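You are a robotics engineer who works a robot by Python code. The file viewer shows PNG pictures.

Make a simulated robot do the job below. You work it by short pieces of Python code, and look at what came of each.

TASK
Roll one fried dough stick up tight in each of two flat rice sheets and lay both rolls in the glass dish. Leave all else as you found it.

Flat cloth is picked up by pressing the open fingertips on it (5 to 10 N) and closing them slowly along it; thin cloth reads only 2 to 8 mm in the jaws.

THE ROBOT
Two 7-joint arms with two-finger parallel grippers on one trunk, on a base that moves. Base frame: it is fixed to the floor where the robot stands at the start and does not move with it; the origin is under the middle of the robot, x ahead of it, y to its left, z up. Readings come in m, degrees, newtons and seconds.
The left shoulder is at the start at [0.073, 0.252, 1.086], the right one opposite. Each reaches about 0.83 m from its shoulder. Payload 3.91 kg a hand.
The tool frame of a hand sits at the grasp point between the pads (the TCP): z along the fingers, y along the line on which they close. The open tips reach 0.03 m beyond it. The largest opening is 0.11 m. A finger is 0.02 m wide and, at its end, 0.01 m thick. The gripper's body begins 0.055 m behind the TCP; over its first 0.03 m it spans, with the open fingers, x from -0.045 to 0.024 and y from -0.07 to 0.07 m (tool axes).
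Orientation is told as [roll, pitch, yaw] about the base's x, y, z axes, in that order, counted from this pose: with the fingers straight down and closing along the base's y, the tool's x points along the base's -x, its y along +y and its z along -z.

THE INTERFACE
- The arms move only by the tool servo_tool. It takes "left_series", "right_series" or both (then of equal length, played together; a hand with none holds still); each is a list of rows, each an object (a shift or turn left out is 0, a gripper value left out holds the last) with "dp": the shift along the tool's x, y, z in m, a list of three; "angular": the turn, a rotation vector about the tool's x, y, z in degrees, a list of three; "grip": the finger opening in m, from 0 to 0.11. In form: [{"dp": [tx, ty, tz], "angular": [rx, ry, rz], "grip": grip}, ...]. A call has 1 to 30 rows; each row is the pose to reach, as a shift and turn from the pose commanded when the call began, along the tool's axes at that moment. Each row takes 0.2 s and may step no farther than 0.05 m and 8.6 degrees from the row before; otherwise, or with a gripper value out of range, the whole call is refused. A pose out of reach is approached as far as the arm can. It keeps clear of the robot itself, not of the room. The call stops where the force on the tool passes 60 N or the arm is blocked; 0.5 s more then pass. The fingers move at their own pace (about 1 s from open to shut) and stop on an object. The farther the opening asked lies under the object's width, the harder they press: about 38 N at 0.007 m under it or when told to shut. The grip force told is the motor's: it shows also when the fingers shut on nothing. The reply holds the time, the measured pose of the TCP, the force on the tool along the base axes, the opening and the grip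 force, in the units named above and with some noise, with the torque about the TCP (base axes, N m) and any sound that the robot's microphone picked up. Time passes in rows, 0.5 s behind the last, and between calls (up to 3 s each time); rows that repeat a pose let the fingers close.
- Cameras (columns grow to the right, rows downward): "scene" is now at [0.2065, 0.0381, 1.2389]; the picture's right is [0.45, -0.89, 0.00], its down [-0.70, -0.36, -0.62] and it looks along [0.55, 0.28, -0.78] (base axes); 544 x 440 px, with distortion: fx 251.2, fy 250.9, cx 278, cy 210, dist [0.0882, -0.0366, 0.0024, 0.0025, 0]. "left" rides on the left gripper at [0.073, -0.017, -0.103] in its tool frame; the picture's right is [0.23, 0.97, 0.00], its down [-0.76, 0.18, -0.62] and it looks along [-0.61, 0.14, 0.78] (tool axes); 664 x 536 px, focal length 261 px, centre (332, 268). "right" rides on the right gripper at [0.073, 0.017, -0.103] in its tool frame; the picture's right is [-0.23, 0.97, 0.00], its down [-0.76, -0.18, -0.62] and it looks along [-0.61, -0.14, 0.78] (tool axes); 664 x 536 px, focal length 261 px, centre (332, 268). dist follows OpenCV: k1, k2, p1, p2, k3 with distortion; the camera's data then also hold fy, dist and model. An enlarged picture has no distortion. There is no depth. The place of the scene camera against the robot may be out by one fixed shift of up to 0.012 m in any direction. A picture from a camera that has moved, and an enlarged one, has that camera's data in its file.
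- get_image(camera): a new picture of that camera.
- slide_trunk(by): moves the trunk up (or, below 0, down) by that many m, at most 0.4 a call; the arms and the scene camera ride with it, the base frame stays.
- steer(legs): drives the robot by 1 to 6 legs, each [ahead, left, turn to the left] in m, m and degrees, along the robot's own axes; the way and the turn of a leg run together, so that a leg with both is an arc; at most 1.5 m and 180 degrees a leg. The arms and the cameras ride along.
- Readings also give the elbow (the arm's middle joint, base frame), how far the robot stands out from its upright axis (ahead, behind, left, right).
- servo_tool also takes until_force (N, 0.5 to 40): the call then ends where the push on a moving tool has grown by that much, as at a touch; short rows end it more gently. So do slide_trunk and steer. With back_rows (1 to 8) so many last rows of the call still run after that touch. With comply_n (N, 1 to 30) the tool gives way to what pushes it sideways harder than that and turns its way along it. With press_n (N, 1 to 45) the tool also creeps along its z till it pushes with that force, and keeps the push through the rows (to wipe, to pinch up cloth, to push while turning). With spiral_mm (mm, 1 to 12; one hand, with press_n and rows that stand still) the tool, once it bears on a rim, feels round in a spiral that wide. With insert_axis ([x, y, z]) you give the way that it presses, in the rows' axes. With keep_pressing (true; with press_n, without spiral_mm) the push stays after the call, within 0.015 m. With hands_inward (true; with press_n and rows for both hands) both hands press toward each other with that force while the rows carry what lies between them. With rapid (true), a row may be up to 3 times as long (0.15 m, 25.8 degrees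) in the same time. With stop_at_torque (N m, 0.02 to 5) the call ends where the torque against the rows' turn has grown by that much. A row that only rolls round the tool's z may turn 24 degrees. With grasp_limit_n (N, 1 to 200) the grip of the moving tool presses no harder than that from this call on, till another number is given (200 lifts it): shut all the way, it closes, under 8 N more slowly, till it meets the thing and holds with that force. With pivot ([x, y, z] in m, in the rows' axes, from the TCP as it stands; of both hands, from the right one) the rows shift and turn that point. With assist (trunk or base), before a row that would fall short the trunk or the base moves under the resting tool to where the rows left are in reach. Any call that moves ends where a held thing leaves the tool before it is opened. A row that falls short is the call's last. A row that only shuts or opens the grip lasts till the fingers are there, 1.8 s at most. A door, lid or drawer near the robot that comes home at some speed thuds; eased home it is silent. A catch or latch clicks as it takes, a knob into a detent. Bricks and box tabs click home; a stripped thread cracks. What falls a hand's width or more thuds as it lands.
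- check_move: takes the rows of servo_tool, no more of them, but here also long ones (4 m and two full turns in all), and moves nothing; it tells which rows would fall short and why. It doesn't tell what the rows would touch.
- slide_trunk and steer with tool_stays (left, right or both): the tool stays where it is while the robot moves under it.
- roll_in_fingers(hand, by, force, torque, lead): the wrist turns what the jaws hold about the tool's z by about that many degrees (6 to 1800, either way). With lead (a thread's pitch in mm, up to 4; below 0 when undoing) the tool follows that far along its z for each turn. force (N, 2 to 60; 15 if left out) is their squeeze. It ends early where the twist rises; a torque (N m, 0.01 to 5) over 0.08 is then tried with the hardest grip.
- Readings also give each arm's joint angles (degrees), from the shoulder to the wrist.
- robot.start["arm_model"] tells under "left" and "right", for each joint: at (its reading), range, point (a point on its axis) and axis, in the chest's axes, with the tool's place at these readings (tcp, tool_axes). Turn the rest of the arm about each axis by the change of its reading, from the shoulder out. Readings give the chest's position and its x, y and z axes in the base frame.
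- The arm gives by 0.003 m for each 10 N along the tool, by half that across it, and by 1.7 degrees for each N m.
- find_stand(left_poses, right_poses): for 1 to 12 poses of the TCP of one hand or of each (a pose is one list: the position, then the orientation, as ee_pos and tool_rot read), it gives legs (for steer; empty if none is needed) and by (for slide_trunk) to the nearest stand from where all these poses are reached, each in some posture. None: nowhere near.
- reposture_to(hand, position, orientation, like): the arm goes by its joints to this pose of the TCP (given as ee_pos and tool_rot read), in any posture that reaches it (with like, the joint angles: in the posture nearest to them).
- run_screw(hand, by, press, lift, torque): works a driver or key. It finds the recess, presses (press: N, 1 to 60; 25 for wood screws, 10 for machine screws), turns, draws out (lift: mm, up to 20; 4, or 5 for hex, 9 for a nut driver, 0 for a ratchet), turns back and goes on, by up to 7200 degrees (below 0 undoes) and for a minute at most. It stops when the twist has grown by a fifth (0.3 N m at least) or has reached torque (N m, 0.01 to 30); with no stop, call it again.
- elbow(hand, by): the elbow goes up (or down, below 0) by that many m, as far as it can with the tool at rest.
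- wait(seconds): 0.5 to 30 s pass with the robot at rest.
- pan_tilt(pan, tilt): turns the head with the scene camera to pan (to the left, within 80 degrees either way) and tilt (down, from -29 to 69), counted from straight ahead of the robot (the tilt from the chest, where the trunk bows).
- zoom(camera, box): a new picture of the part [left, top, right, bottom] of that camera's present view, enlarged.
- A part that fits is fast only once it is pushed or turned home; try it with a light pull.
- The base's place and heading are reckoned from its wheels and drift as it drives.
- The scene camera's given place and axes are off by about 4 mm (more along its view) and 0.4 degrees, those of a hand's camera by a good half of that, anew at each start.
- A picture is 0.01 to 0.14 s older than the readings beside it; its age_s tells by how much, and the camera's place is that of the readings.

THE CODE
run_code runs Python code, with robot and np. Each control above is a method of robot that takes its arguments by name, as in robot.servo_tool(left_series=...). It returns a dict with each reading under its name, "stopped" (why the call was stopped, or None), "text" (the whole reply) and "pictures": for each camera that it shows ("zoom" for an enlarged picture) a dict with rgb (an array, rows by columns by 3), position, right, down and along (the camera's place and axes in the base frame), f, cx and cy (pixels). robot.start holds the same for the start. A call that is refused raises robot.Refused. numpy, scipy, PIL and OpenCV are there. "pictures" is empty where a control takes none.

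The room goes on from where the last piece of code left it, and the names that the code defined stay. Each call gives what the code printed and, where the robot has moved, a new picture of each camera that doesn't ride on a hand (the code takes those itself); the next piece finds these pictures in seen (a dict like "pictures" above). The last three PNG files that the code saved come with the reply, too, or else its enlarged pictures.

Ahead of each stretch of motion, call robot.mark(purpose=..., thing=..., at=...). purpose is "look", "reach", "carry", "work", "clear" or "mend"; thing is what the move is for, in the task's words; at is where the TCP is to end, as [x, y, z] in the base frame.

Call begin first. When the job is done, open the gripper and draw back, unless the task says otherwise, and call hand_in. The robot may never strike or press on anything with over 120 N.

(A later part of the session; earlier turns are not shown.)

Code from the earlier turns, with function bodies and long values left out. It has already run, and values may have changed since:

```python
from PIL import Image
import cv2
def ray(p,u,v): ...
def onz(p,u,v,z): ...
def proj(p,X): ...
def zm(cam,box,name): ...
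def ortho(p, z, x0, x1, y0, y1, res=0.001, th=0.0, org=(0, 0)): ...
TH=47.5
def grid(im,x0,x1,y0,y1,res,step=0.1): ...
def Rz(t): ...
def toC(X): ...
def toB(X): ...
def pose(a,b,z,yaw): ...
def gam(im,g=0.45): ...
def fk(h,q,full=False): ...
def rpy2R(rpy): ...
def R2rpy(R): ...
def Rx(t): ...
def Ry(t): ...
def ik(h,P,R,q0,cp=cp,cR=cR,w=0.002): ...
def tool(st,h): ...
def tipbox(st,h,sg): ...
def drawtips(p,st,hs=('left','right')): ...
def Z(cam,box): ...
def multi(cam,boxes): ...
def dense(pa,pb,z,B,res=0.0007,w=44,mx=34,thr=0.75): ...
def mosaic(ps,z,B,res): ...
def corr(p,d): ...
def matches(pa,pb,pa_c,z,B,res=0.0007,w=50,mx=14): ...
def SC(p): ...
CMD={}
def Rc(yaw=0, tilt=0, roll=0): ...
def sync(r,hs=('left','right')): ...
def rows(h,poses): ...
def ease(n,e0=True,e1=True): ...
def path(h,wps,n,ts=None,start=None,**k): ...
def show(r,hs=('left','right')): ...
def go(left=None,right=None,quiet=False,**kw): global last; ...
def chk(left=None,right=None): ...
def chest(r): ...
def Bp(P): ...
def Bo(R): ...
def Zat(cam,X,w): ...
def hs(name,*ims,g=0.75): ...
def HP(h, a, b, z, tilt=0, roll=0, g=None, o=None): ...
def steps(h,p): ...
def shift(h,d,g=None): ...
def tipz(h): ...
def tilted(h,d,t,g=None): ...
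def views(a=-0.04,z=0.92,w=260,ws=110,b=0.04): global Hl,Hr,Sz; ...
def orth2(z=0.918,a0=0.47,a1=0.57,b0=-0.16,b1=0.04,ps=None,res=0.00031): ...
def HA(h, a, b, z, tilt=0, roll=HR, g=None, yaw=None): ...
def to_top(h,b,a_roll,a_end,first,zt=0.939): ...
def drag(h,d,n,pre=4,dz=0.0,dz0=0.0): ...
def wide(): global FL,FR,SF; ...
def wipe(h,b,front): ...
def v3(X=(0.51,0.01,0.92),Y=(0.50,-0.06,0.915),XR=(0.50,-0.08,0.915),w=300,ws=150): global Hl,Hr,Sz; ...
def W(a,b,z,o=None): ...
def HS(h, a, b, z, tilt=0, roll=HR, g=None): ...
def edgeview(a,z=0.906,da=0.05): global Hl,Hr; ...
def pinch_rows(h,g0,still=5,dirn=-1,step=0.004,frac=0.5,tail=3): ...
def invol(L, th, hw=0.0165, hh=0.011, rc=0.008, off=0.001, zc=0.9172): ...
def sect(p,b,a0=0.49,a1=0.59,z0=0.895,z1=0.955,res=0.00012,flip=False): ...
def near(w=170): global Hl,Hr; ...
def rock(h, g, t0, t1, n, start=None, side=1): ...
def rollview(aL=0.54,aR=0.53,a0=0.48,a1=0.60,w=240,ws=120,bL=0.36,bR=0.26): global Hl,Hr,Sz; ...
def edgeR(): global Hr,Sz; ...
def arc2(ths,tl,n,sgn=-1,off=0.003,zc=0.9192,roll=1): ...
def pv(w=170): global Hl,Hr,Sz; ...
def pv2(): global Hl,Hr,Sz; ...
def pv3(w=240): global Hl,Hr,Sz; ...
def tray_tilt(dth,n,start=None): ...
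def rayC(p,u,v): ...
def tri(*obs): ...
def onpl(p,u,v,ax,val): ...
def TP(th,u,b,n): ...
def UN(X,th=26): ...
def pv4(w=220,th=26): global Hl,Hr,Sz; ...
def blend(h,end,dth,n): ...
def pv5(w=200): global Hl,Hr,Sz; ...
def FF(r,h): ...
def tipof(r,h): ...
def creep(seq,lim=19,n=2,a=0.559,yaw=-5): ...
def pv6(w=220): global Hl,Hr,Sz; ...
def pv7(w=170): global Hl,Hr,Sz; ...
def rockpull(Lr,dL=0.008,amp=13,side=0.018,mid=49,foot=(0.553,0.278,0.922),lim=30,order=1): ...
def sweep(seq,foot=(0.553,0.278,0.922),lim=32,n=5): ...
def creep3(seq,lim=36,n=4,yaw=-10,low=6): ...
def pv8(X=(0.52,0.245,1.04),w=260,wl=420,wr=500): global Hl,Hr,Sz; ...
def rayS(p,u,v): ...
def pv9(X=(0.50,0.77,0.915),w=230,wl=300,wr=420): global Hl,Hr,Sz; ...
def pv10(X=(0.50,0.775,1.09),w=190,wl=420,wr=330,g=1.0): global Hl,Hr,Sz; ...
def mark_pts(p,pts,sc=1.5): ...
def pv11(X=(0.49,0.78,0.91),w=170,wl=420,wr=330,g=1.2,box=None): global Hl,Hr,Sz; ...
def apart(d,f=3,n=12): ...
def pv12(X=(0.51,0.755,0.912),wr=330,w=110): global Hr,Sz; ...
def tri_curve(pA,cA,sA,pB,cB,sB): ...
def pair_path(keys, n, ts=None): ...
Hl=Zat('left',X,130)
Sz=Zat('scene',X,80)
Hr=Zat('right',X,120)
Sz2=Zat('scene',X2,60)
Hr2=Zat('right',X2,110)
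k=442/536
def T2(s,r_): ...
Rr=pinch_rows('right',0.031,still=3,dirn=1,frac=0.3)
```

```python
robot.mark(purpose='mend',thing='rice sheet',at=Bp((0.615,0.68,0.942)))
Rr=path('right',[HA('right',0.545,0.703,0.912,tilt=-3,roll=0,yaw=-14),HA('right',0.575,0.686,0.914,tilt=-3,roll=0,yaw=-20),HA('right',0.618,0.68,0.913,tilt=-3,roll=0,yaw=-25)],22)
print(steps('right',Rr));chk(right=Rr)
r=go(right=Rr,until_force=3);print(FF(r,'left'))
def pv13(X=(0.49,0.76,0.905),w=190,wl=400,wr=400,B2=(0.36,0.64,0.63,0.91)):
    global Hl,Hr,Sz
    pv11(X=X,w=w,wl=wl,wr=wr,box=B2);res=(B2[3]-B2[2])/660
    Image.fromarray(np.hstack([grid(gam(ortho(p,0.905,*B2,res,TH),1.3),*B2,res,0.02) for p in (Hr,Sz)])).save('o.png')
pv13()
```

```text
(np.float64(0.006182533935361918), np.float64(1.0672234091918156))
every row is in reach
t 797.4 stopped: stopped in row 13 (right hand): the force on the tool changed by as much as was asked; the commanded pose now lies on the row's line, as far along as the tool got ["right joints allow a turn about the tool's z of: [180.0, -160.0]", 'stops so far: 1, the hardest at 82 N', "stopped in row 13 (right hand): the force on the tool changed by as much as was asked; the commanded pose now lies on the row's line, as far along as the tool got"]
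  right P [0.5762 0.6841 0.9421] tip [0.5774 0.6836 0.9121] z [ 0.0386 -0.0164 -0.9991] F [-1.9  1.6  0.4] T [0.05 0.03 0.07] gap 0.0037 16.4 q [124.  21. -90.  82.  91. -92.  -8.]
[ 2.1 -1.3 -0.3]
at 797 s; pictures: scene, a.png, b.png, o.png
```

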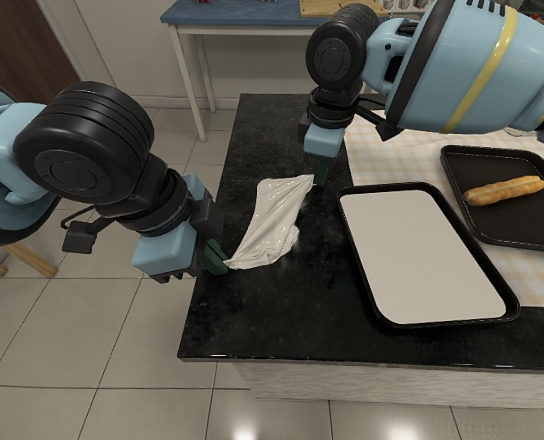

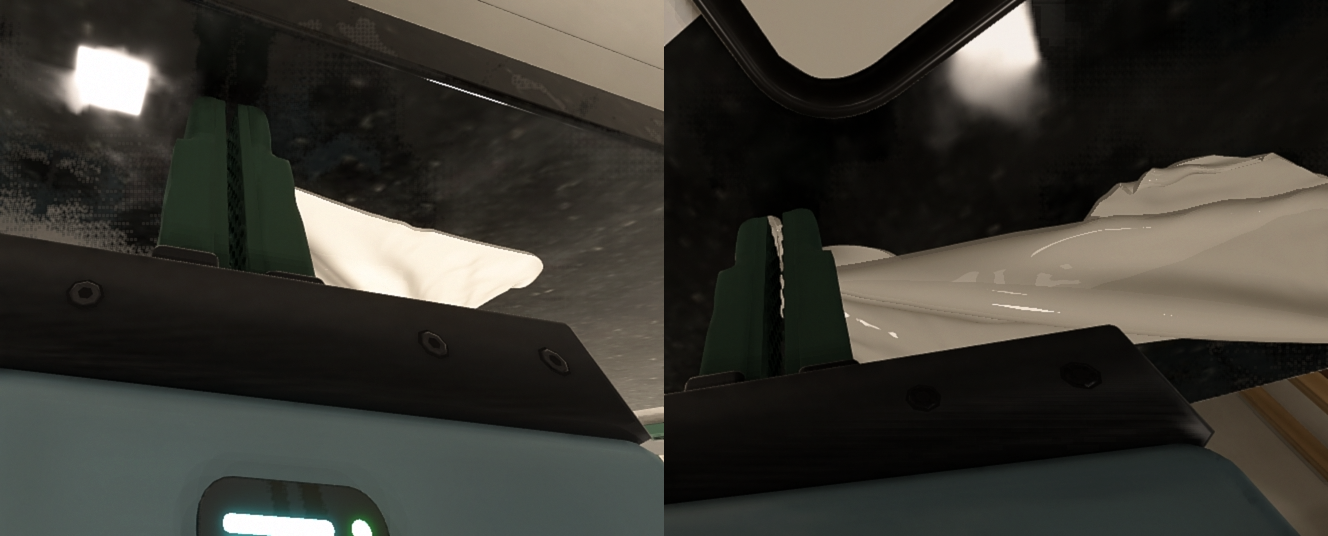

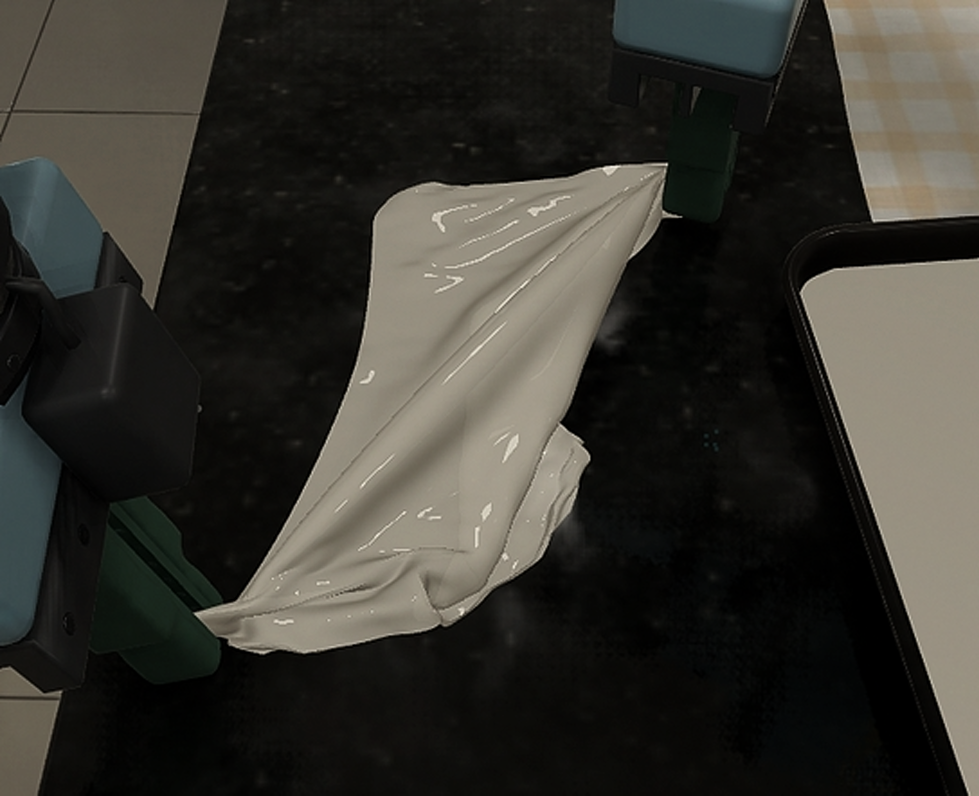

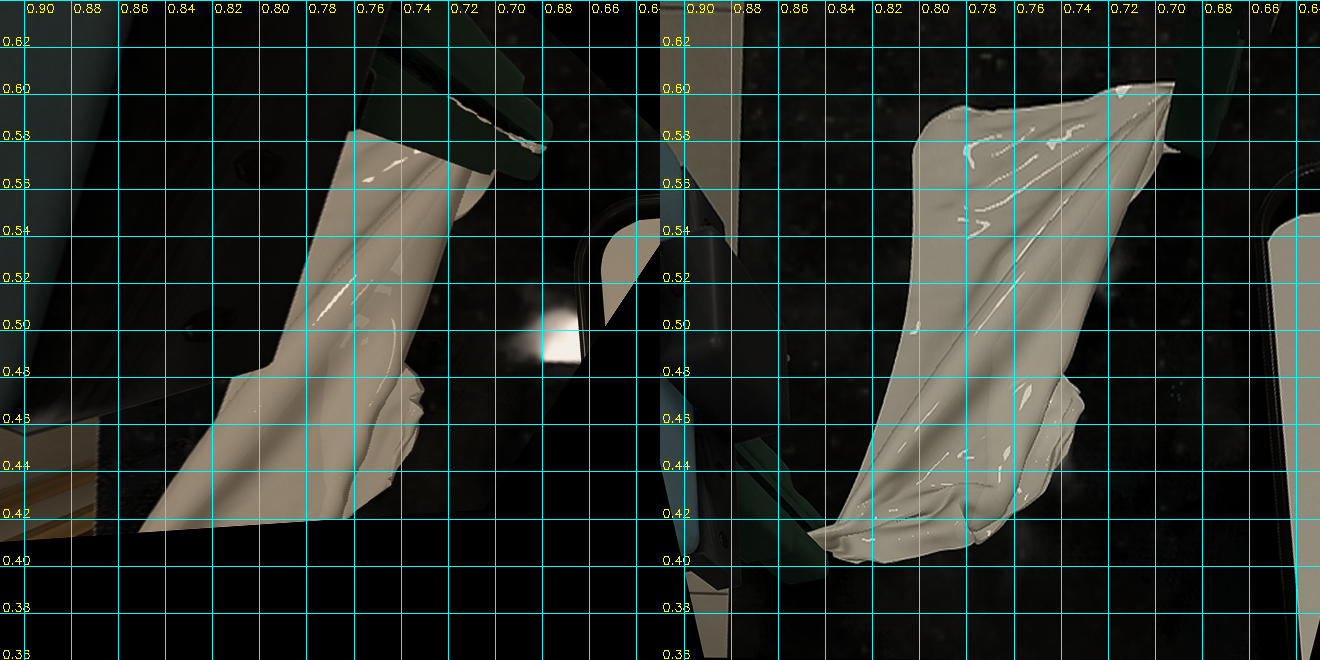

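```python
X=(0.452,0.745,0.906)
Sz=Zat('scene',X,70);Hr=Zat('right',X,150)
hs('b.png',cv2.resize(Sz['rgb'],None,fx=1.8,fy=1.8,interpolation=cv2.INTER_CUBIC),g=1.3);hs('a.png',cv2.resize(Hr['rgb'],None,fx=1.5,fy=1.5,interpolation=cv2.INTER_CUBIC),g=1.3)
```

```text
at 797 s; pictures: b.png, a.png
```

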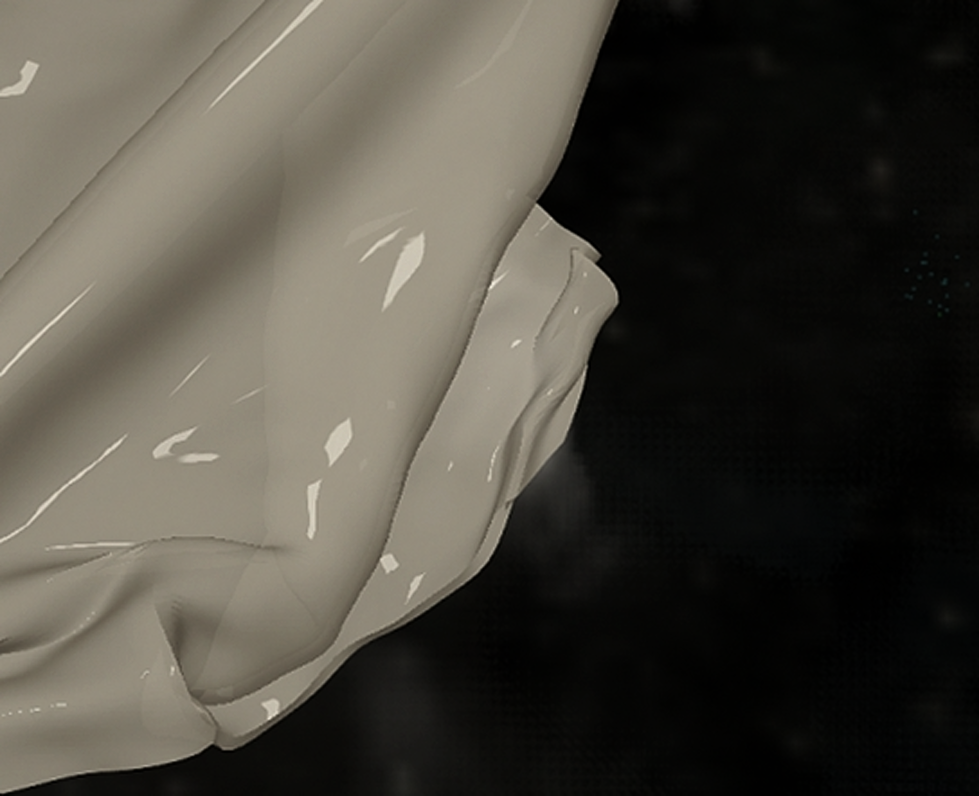

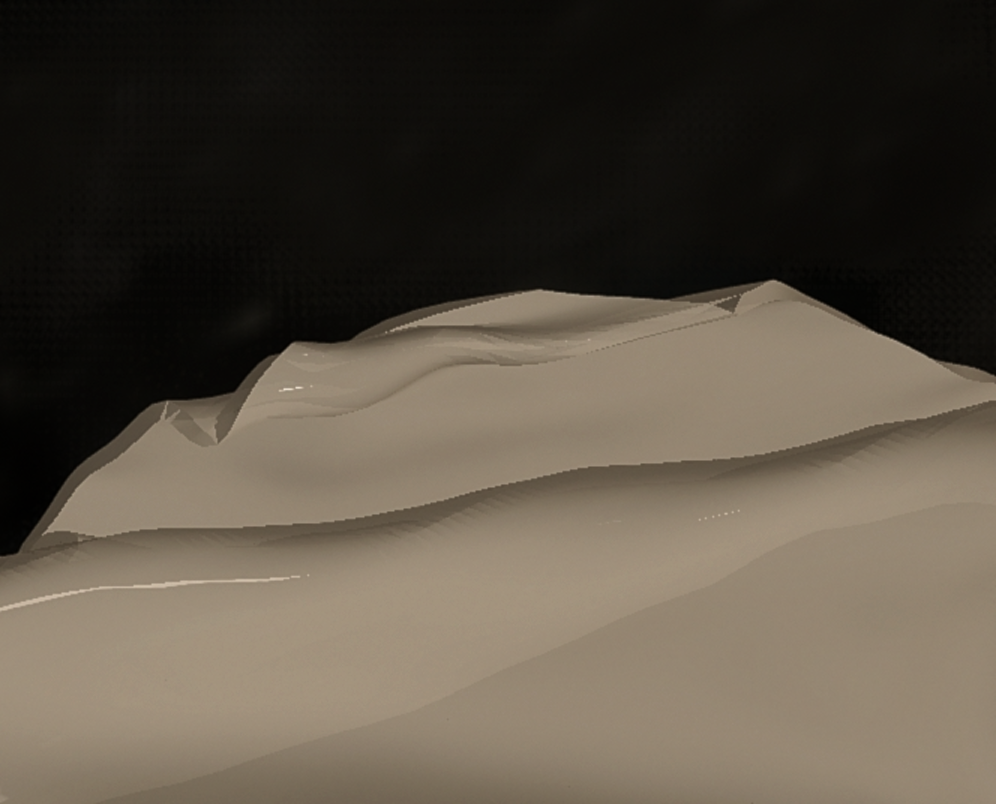

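```python
robot.mark(purpose='mend',thing='rice sheet',at=Bp((0.455,0.725,0.965)))
r0=HA('right',0.572,0.688,0.908,tilt=-3,roll=0,yaw=-20)
Rr=path('right',[r0],3)
r1=(r0[0],r0[1],0.022);Rr+=[(r0[0],r0[1],0.012),r1,r1]
Rr+=path('right',[HA('right',0.570,0.682,0.932,tilt=-3,roll=2,yaw=-20,g=0.024),HA('right',0.51,0.70,0.945,tilt=-2,roll=5,yaw=-22,g=0.03),HA('right',0.455,0.722,0.935,tilt=0,roll=6,yaw=-25,g=0.034)],16,start=r1)
print(steps('right',Rr));chk(right=Rr)
r=go(right=Rr)
pv13(X=(0.48,0.75,0.905),w=150,wr=330,B2=(0.38,0.60,0.65,0.87))
```

```text
(np.float64(0.015953878969083558), np.float64(0.8033589370613733))
every row is in reach
t 802.7 stopped: None ["right joints allow a turn about the tool's z of: [150.0, -190.0]", 'stops so far: 1, the hardest at 82 N']
  right P [0.4535 0.7218 0.9636] tip [0.4549 0.7244 0.9337] z [ 0.048   0.0852 -0.9952] F [-0.3  0.4  0.2] T [-0.02 -0.02 -0.03] gap 0.0335 0.0 q [125.  26. -86. 110.  94. -89.  19.]
at 803 s; pictures: scene, a.png, b.png, o.png
```

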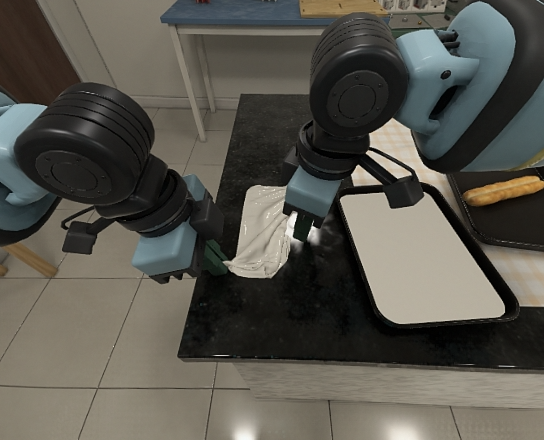

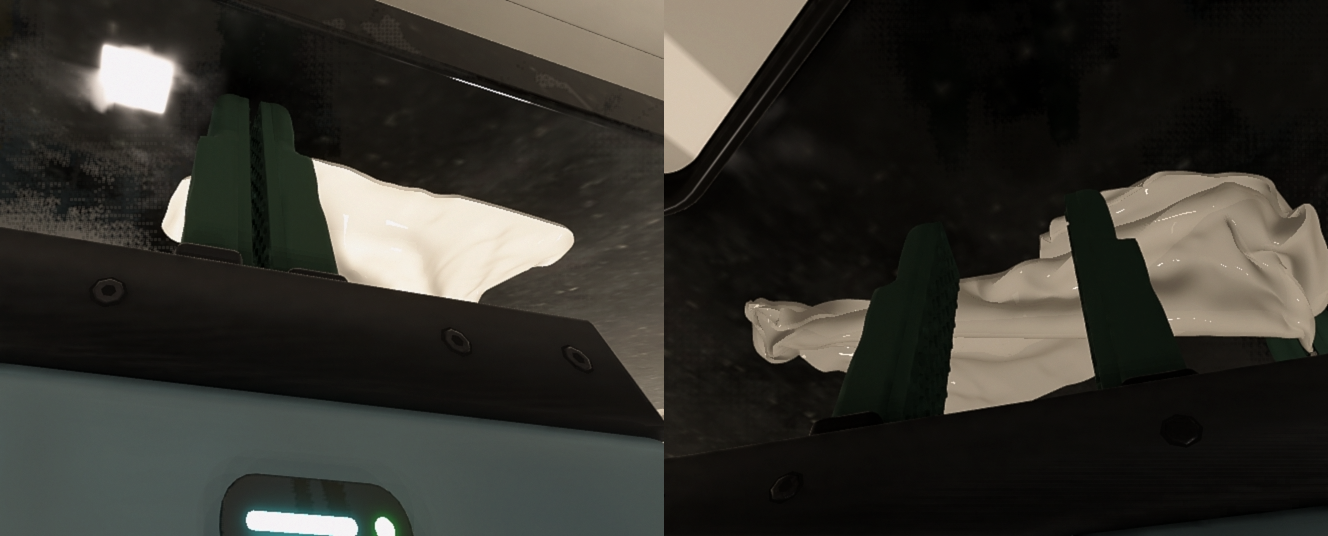

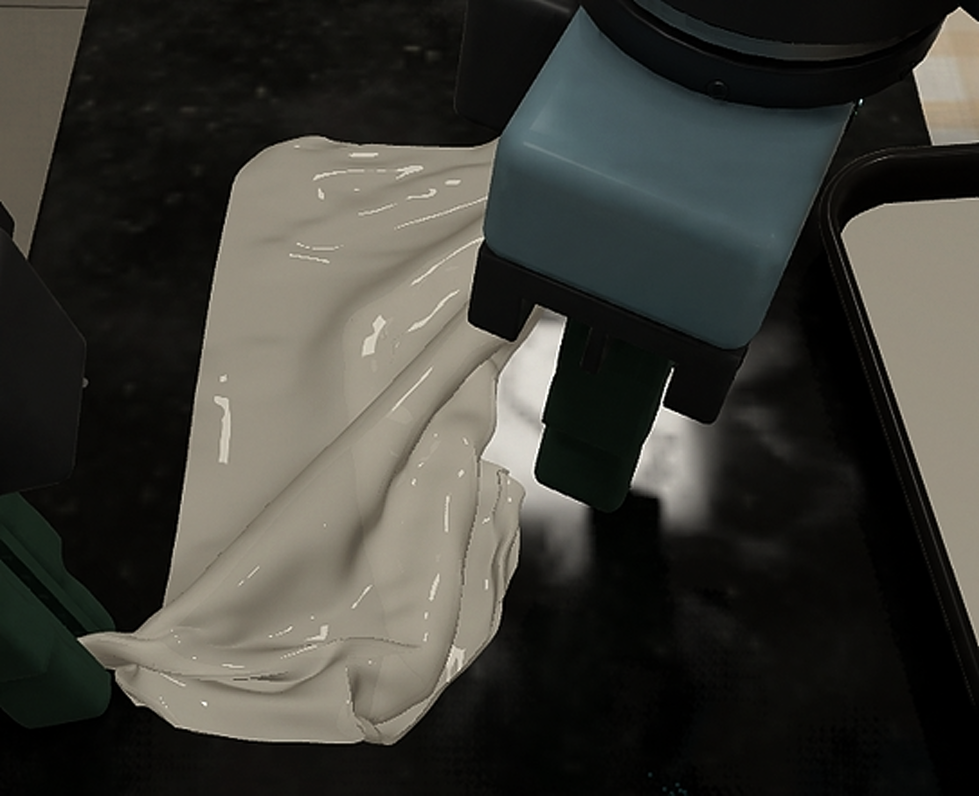

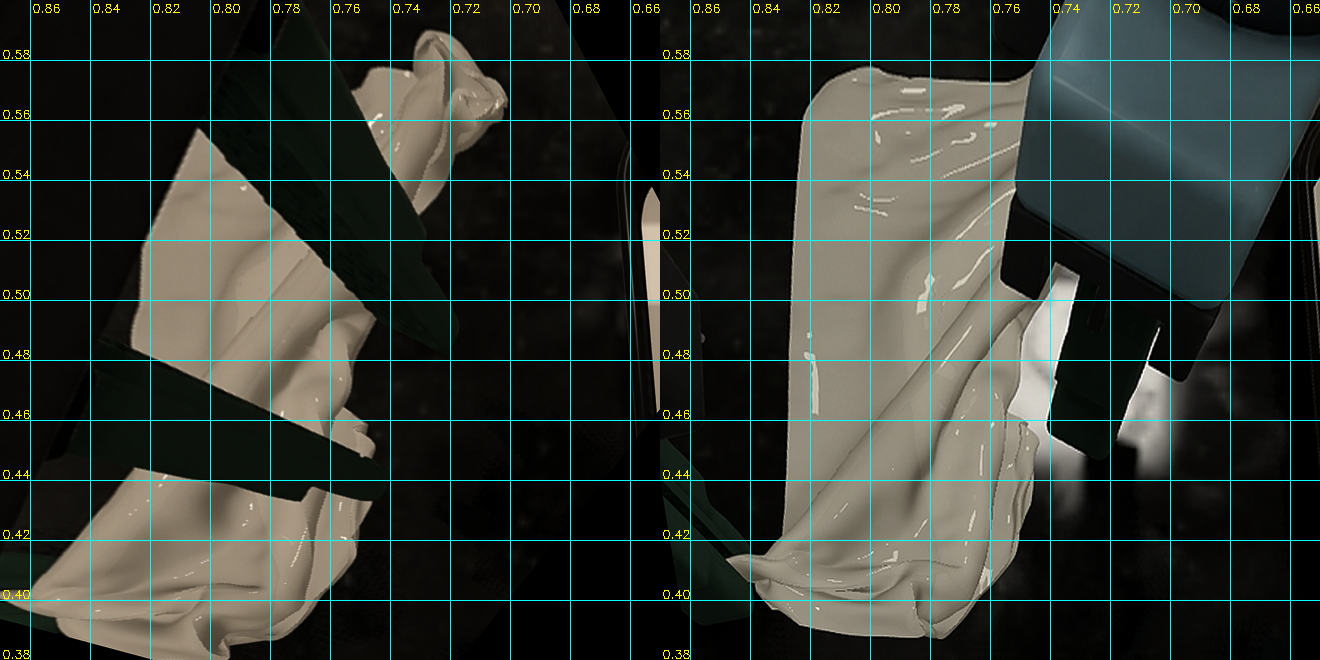

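```python
robot.mark(purpose='mend',thing='rice sheet',at=Bp((0.436,0.724,0.934)))
YAW=-10
Rr=path('right',[HA('right',0.443,0.738,0.918,tilt=0,roll=1,yaw=-14,g=0.028),HA('right',0.441,0.7435,0.9035,tilt=0,roll=-1,g=0.027)],10)
print(steps('right',Rr));chk(right=Rr)
r=go(right=Rr,until_force=4)
P,R,_=CMD['right']
Rr=[(P,R,None)]*4+[(P+np.array([-0.004,-0.018,0])*s,R,None) for s in ease(8)]
r=go(right=Rr,press_n=5)
pv12((0.44,0.745,0.906),wr=220,w=90)
```

```text
(np.float64(0.0068671144187171605), np.float64(2.286089376299594))
every row is in reach
t 805.3 stopped: None ["right joints allow a turn about the tool's z of: [160.0, -180.0]", 'stops so far: 1, the hardest at 82 N']
  right P [0.4419 0.746  0.9322] tip [0.4421 0.7454 0.9022] z [ 0.0086 -0.0211 -0.9997] F [-1.1  0.1  3. ] T [-0.01  0.07 -0.03] gap 0.0247 0.4 q [123.  19. -89. 106.  93. -92.   8.]
t 807.9 stopped: None ["right joints allow a turn about the tool's z of: [160.0, -180.0]", 'stops so far: 1, the hardest at 82 N']
  right P [0.4377 0.7277 0.9319] tip [0.4378 0.7271 0.9019] z [ 0.0055 -0.0187 -0.9998] F [0.8 1.4 4.1] T [0.12 0.06 0.01] gap 0.0267 0.2 q [123.  22. -89. 109.  93. -92.   8.]
at 808 s; pictures: scene, a.png, b.png
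```

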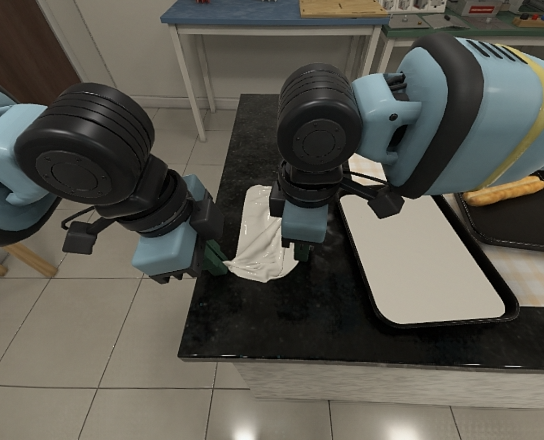

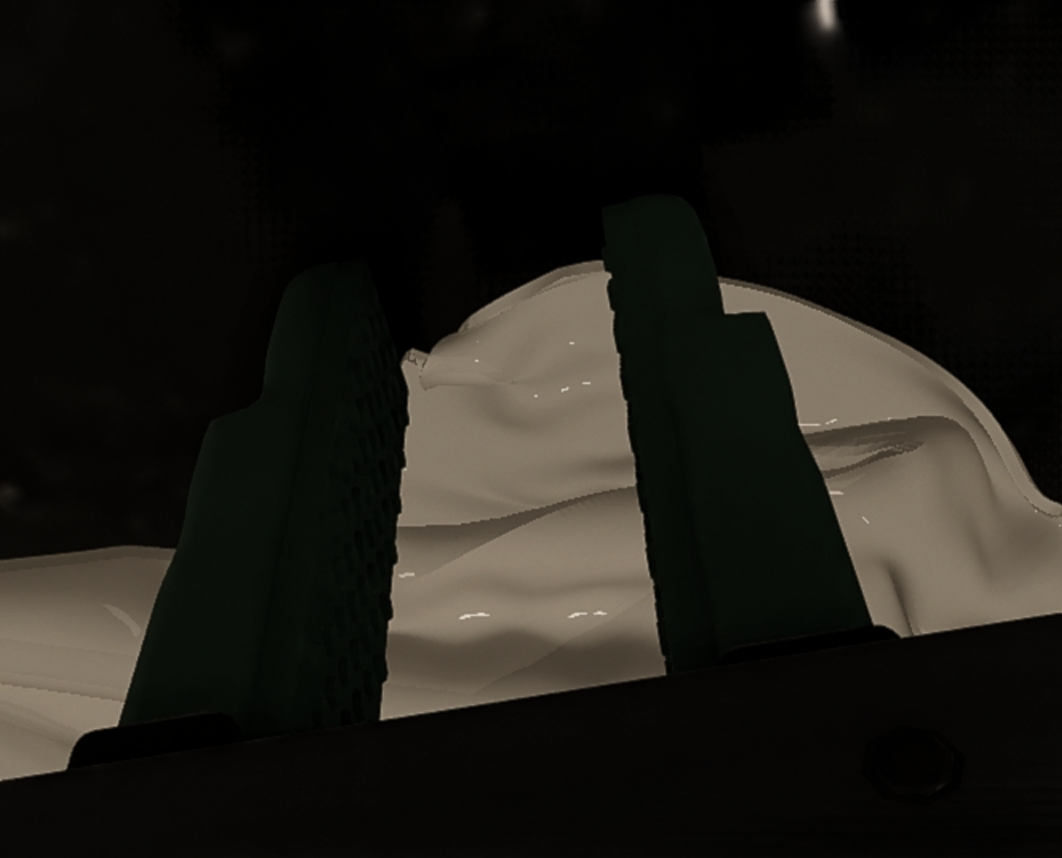

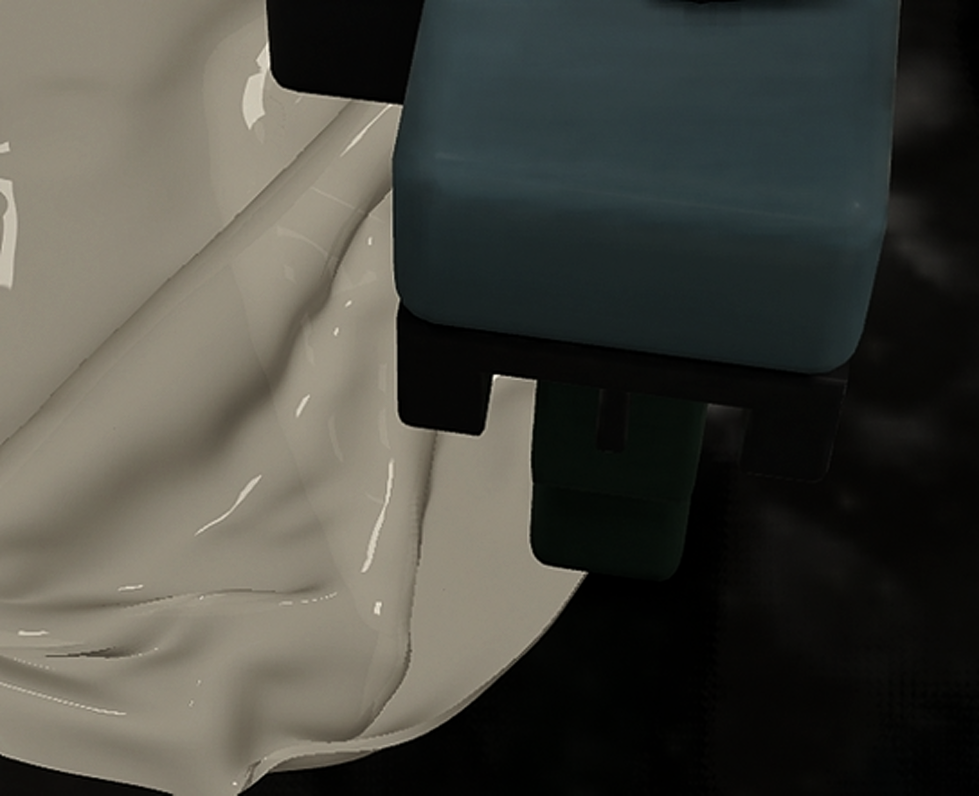

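```python
P,R,_=CMD['right']
Rr=[(P,R,None)]*2+[(P+np.array([0,0.003,0])*min(1,i/3),R,g) for i,g in enumerate((0.022,0.018,0.014,0.01,0.006,0,0,0,0))]
r=go(right=Rr,press_n=5)
if r['right_finger_gap']>0.0012:
    robot.mark(purpose='mend',thing='rice sheet',at=Bp((0.385,0.682,0.942)))
    Rr=path('right',[HA('right',0.428,0.722,0.911,tilt=0,roll=0,yaw=-8),HA('right',0.405,0.70,0.913,tilt=0,roll=0,yaw=-20),HA('right',0.39,0.684,0.913,tilt=0,roll=0,yaw=-30)],18)
    print(steps('right',Rr));chk(right=Rr)
    r=go(right=Rr,until_force=3);print(FF(r,'left'))
pv13(X=(0.48,0.76,0.905),w=170,wr=400,B2=(0.36,0.60,0.64,0.88))
```

```text
t 811.2 stopped: None ["right joints allow a turn about the tool's z of: [160.0, -180.0]", 'stops so far: 1, the hardest at 82 N']
  right P [0.4368 0.7298 0.9321] tip [0.4369 0.7293 0.9021] z [ 0.0037 -0.0184 -0.9998] F [ 0.1 -0.6  7.2] T [ 0.04  0.02 -0.01] gap 0.0038 16.4 q [123.  22. -89. 109.  93. -92.   8.]
(np.float64(0.005679980818804566), np.float64(2.5576817765956354))
every row is in reach
t 815.4 stopped: None ["right joints allow a turn about the tool's z of: [140.0, -200.0]", 'stops so far: 1, the hardest at 82 N']
  right P [0.3911 0.6858 0.9413] tip [0.391  0.6858 0.9113] z [-0.003   0.0018 -1.    ] F [-0.5  1.3  0.7] T [ 0.01 -0.    0.05] gap 0.0038 16.8 q [123.  31. -87. 123.  95. -92.  32.]
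[-1.1 -0.4 -0.1]
at 816 s; pictures: scene, a.png, b.png, o.png
```

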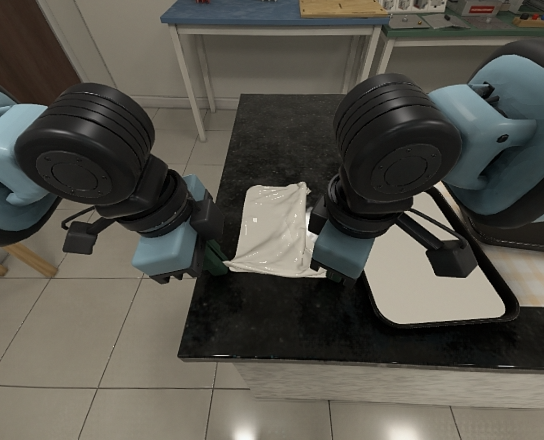

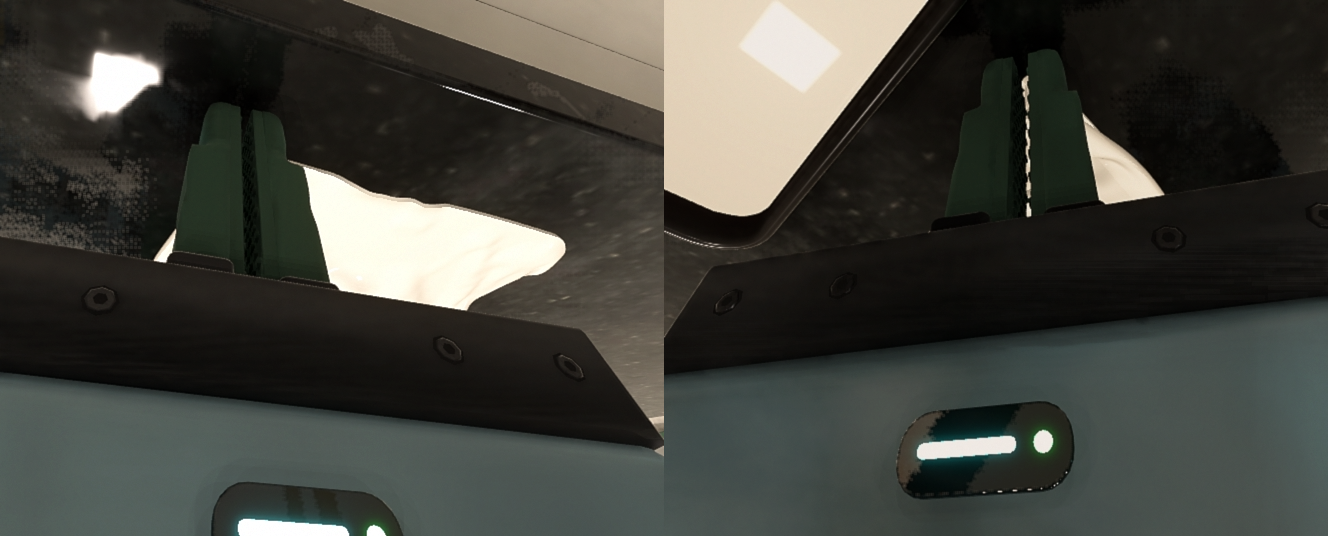

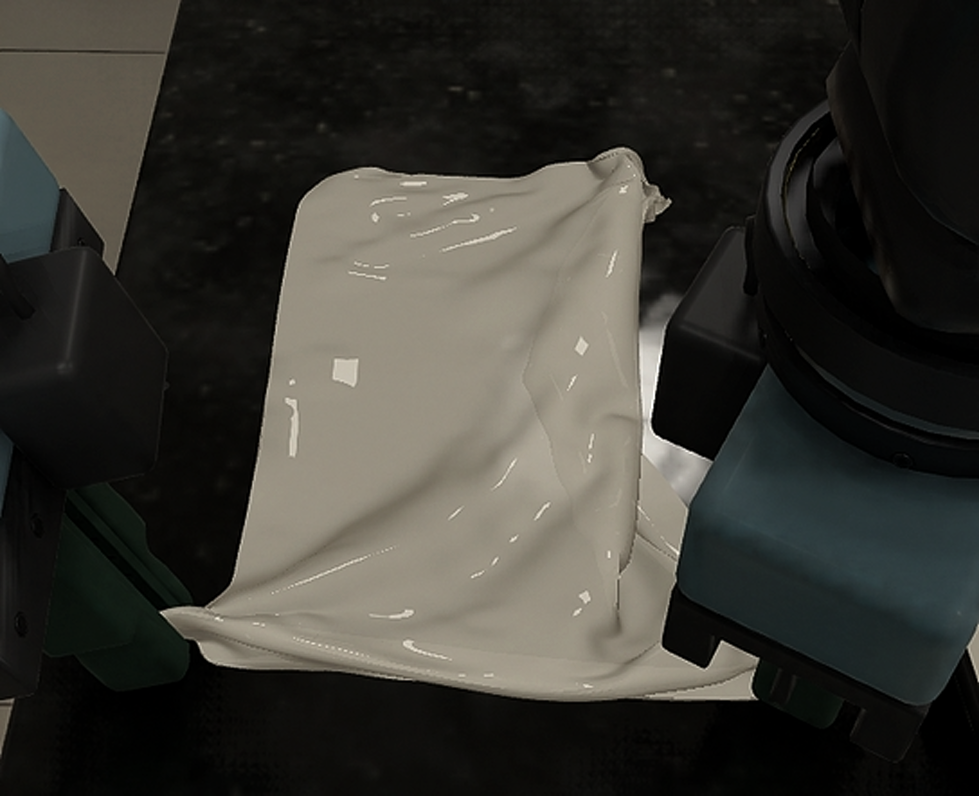

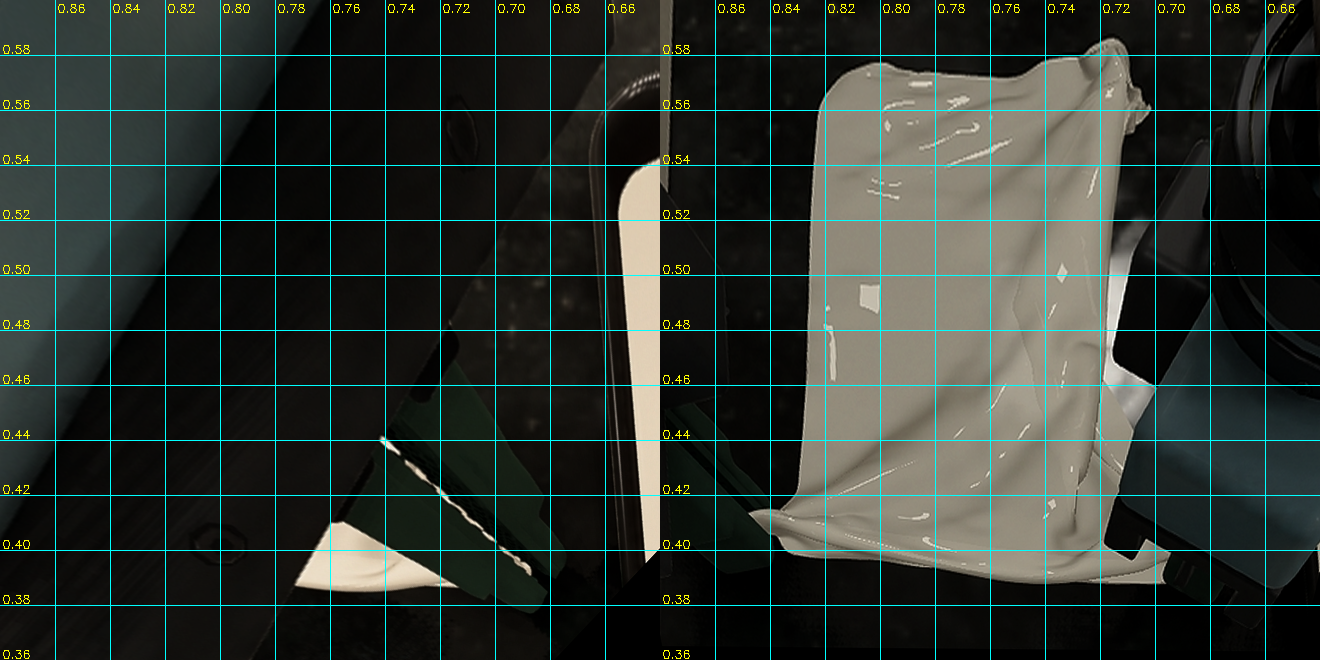

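```python
X=(0.565,0.712,0.908)
Sz0=Zat('scene',X,50)
robot.mark(purpose='mend',thing='rice sheet',at=Bp((0.575,0.715,0.98)))
l0=HA('left',0.399,0.848,0.9065,tilt=0,roll=14,yaw=2)
L=path('left',[l0],2);l1=(l0[0],l0[1],0.022);L+=[(l0[0],l0[1],0.012),l1,l1]
L+=path('left',[HA('left',0.401,0.856,0.932,tilt=0,roll=14,yaw=0,g=0.024),HA('left',0.52,0.81,0.955,tilt=0,roll=8,yaw=-15,g=0.028),HA('left',0.578,0.715,0.945,tilt=0,roll=2,yaw=-30,g=0.03)],22,start=l1)
Rr=path('right',[HA('right',0.388,0.686,0.908,tilt=-10,roll=4,yaw=-24)],len(L))
print(steps('left',L),steps('right',Rr));chk(left=L,right=Rr)
r=go(left=L,right=Rr)
Hl=Zat('left',X,150);Sz=Zat('scene',X,50);Hr=Zat('right',X,100)
hs('a.png',Hl,Hr,g=1.3);hs('b.png',Sz0,Sz,g=1.3)
```

```text
(np.float64(0.02183788861971511), np.float64(2.3816014275032655)) (np.float64(0.0004928622804037032), np.float64(0.6379248742920971))
every row is in reach
t 821.5 stopped: None ["left joints allow a turn about the tool's z of: [110.0, -230.0]", "right joints allow a turn about the tool's z of: [140.0, -200.0]", 'stops so far: 1, the hardest at 82 N']
  left P [0.5808 0.7177 0.9762] tip [0.5802 0.7169 0.9462] z [-0.0202 -0.0287 -0.9994] F [ 0.1 -0.4  0.1] T [0.   0.01 0.  ] gap 0.0291 0.0 q [124.  -5. -83.  53.  91. -97. -60.]
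  right P [0.3837 0.6862 0.9353] tip [0.3894 0.686  0.9058] z [ 0.1897 -0.0083 -0.9818] F [-0.6  0.   0.7] T [ 0.02 -0.01  0.01] gap 0.0035 16.4 q [125.  30. -90. 131.  84. -92.  34.]
at 821 s; pictures: scene, a.png, b.png
```

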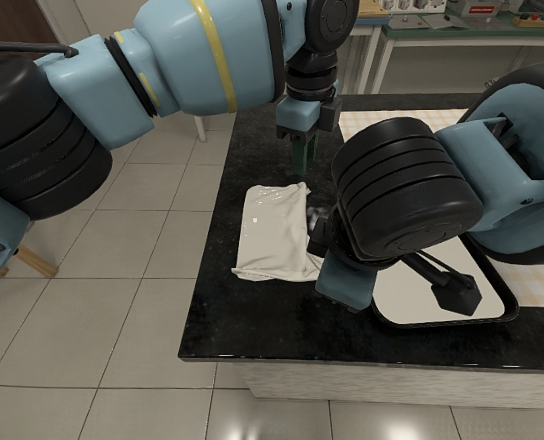

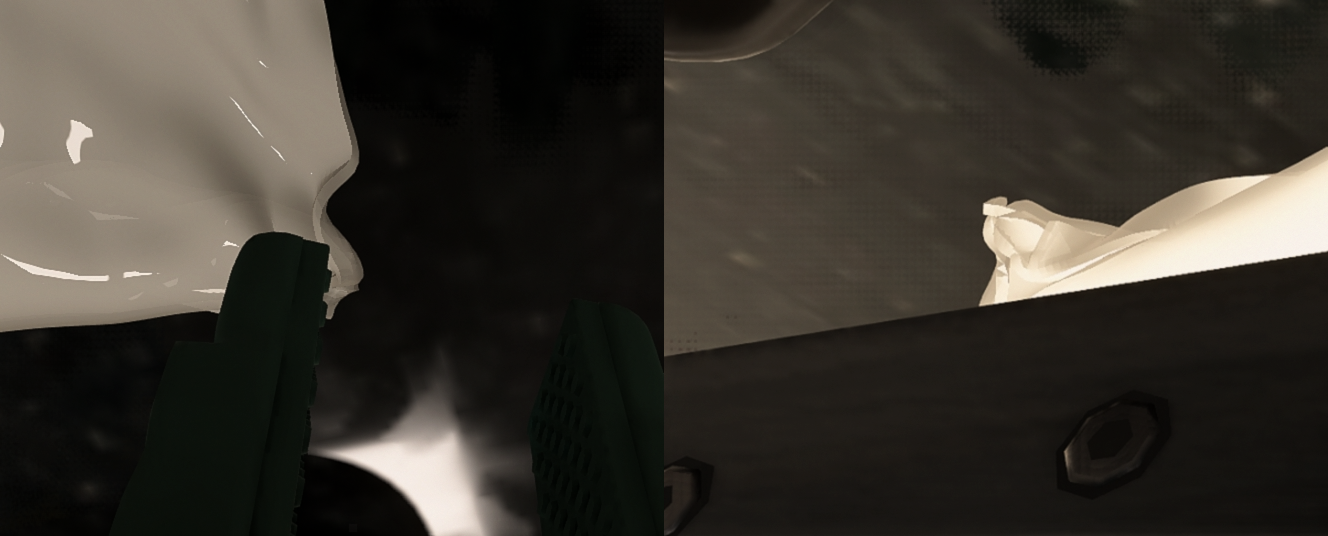

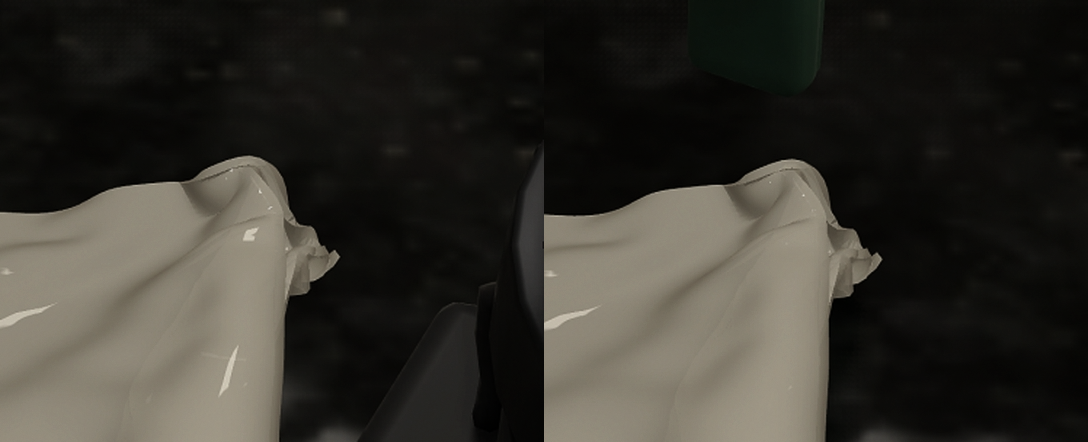

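```python
print(tri((Sz,336,257),(Hr,325,205)))
for z in (0.902,0.907,0.912): print(z,[onpl(Sz,u,v,2,z)[:2] for u,v in [(336,257),(305,295),(305,228),(285,260),(245,160)]])
```

```text
(array([0.5595, 0.7029, 0.9044]), [0.0017, 0.0017])
0.902 [array([0.5638, 0.7012]), array([0.5546, 0.7074]), array([0.5711, 0.706 ]), array([0.5632, 0.7102]), array([0.5886, 0.7155])]
0.907 [array([0.5589, 0.7021]), array([0.5499, 0.7083]), array([0.5661, 0.7069]), array([0.5583, 0.7111]), array([0.5834, 0.7162])]
0.912 [array([0.554 , 0.7031]), array([0.5451, 0.7092]), array([0.5611, 0.7078]), array([0.5534, 0.7119]), array([0.5781, 0.717 ])]
at 821 s; pictures: none, as the robot has not moved
```

```python
robot.mark(purpose='mend',thing='rice sheet',at=Bp((0.559,0.7025,0.933)))
L=path('left',[HA('left',0.561,0.701,0.922,tilt=0,roll=0,yaw=-12,g=0.03),HA('left',0.559,0.7025,0.9035,tilt=0,roll=0,yaw=-8,g=0.03)],11)
print(steps('left',L));chk(left=L)
r=go(left=L,until_force=4)
P,R,_=CMD['left']
L=[(P,R,None)]*2+[(P,R,g) for g in (0.024,0.018,0.012,0.006,0,0,0,0)]
r=go(left=L,press_n=4)
Hl=Zat('left',X,200);Sz=Zat('scene',X,60);Hr=Zat('right',X,120)
hs('a.png',Hl,Hr,g=1.3);hs('b.png',Sz,g=1.3)
```

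```text
(np.float64(0.008825068569790871), np.float64(2.859010411460079))
every row is in reach
t 824.9 stopped: stopped in row 11 (left hand): the force on the tool changed by as much as was asked; the commanded pose now lies on the row's line, as far along as the tool got ["left joints allow a turn about the tool's z of: [130.0, -200.0]", 'stops so far: 1, the hardest at 82 N', "stopped in row 11 (left hand): the force on the tool changed by as much as was asked; the commanded pose now lies on the row's line, as far along as the tool got"]
  left P [0.561  0.7041 0.9357] tip [0.561  0.7041 0.9057] z [-0.0017  0.0002 -1.    ] F [0.1 0.1 2.1] T [0.04 0.05 0.  ] gap 0.0293 0.1 q [121.  -5. -86.  59.  89. -94. -33.]
t 828.4 stopped: None ["left joints allow a turn about the tool's z of: [130.0, -200.0]", 'stops so far: 1, the hardest at 82 N']
  left P [0.5609 0.7029 0.9355] tip [0.5608 0.7031 0.9055] z [-0.0042  0.0076 -1.    ] F [-0.7  0.   3.2] T [ 0.04  0.01 -0.03] gap 0.0022 16.9 q [121.  -6. -86.  59.  89. -94. -34.]
at 828 s; pictures: scene, a.png, b.png
```

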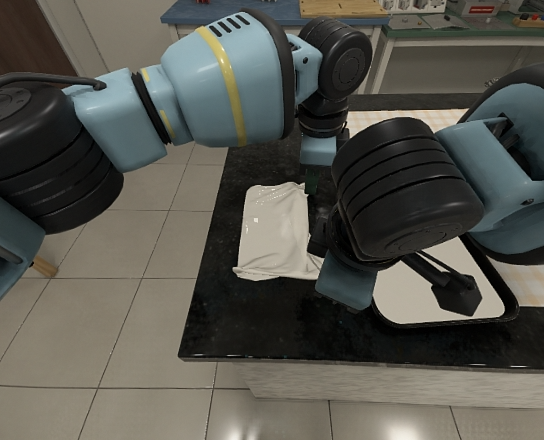

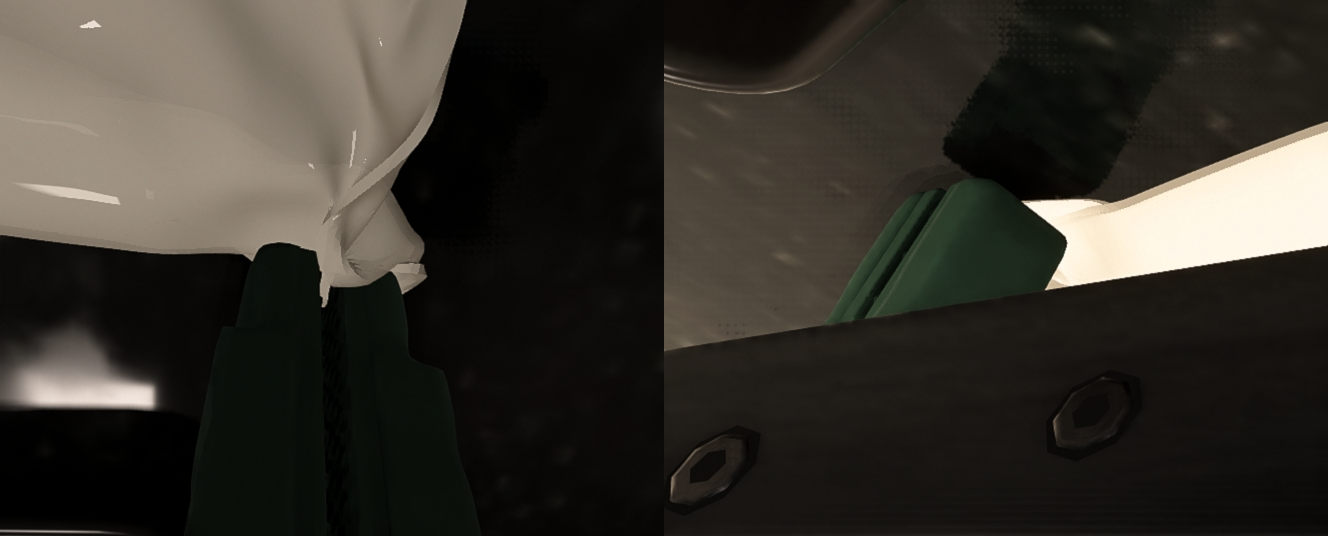

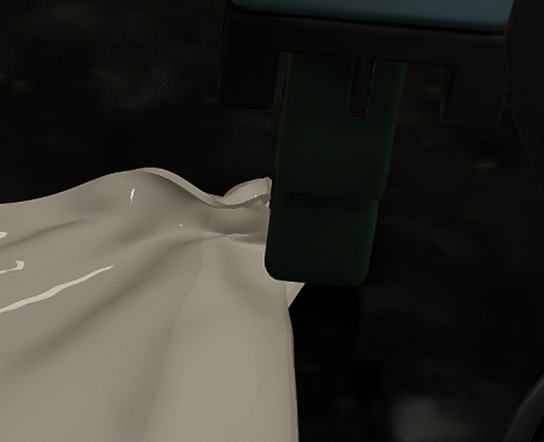

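```python
robot.mark(purpose='mend',thing='rice sheet',at=Bp((0.572,0.692,0.955)))
P,R,_=CMD['left']
l1=(P+np.array([0,0,0.003]),R,0.014)
L=[(P+np.array([0,0,0.002]),R,0.008),l1,l1]+path('left',[HA('left',0.565,0.695,0.916,tilt=0,roll=0,yaw=-8,g=0.018),HA('left',0.572,0.692,0.925,tilt=0,roll=0,yaw=-8,g=0.03)],6,start=l1)
r=go(left=L)
Hl=Zat('left',X,200);Sz=Zat('scene',X,60);Hr=Zat('right',X,120)
hs('a.png',Hl,Hr,g=1.3);hs('b.png',Sz,g=1.3)
```

```text
t 830.8 stopped: None ["left joints allow a turn about the tool's z of: [130.0, -210.0]", 'stops so far: 1, the hardest at 82 N']
  left P [0.5721 0.6951 0.9522] tip [0.5722 0.6948 0.9222] z [ 0.0023 -0.0091 -1.    ] F [ 0.1  0.4 -0.4] T [0.02 0.04 0.02] gap 0.0301 0.0 q [123.  -9. -85.  52.  89. -95. -37.]
at 831 s; pictures: scene, a.png, b.png
```

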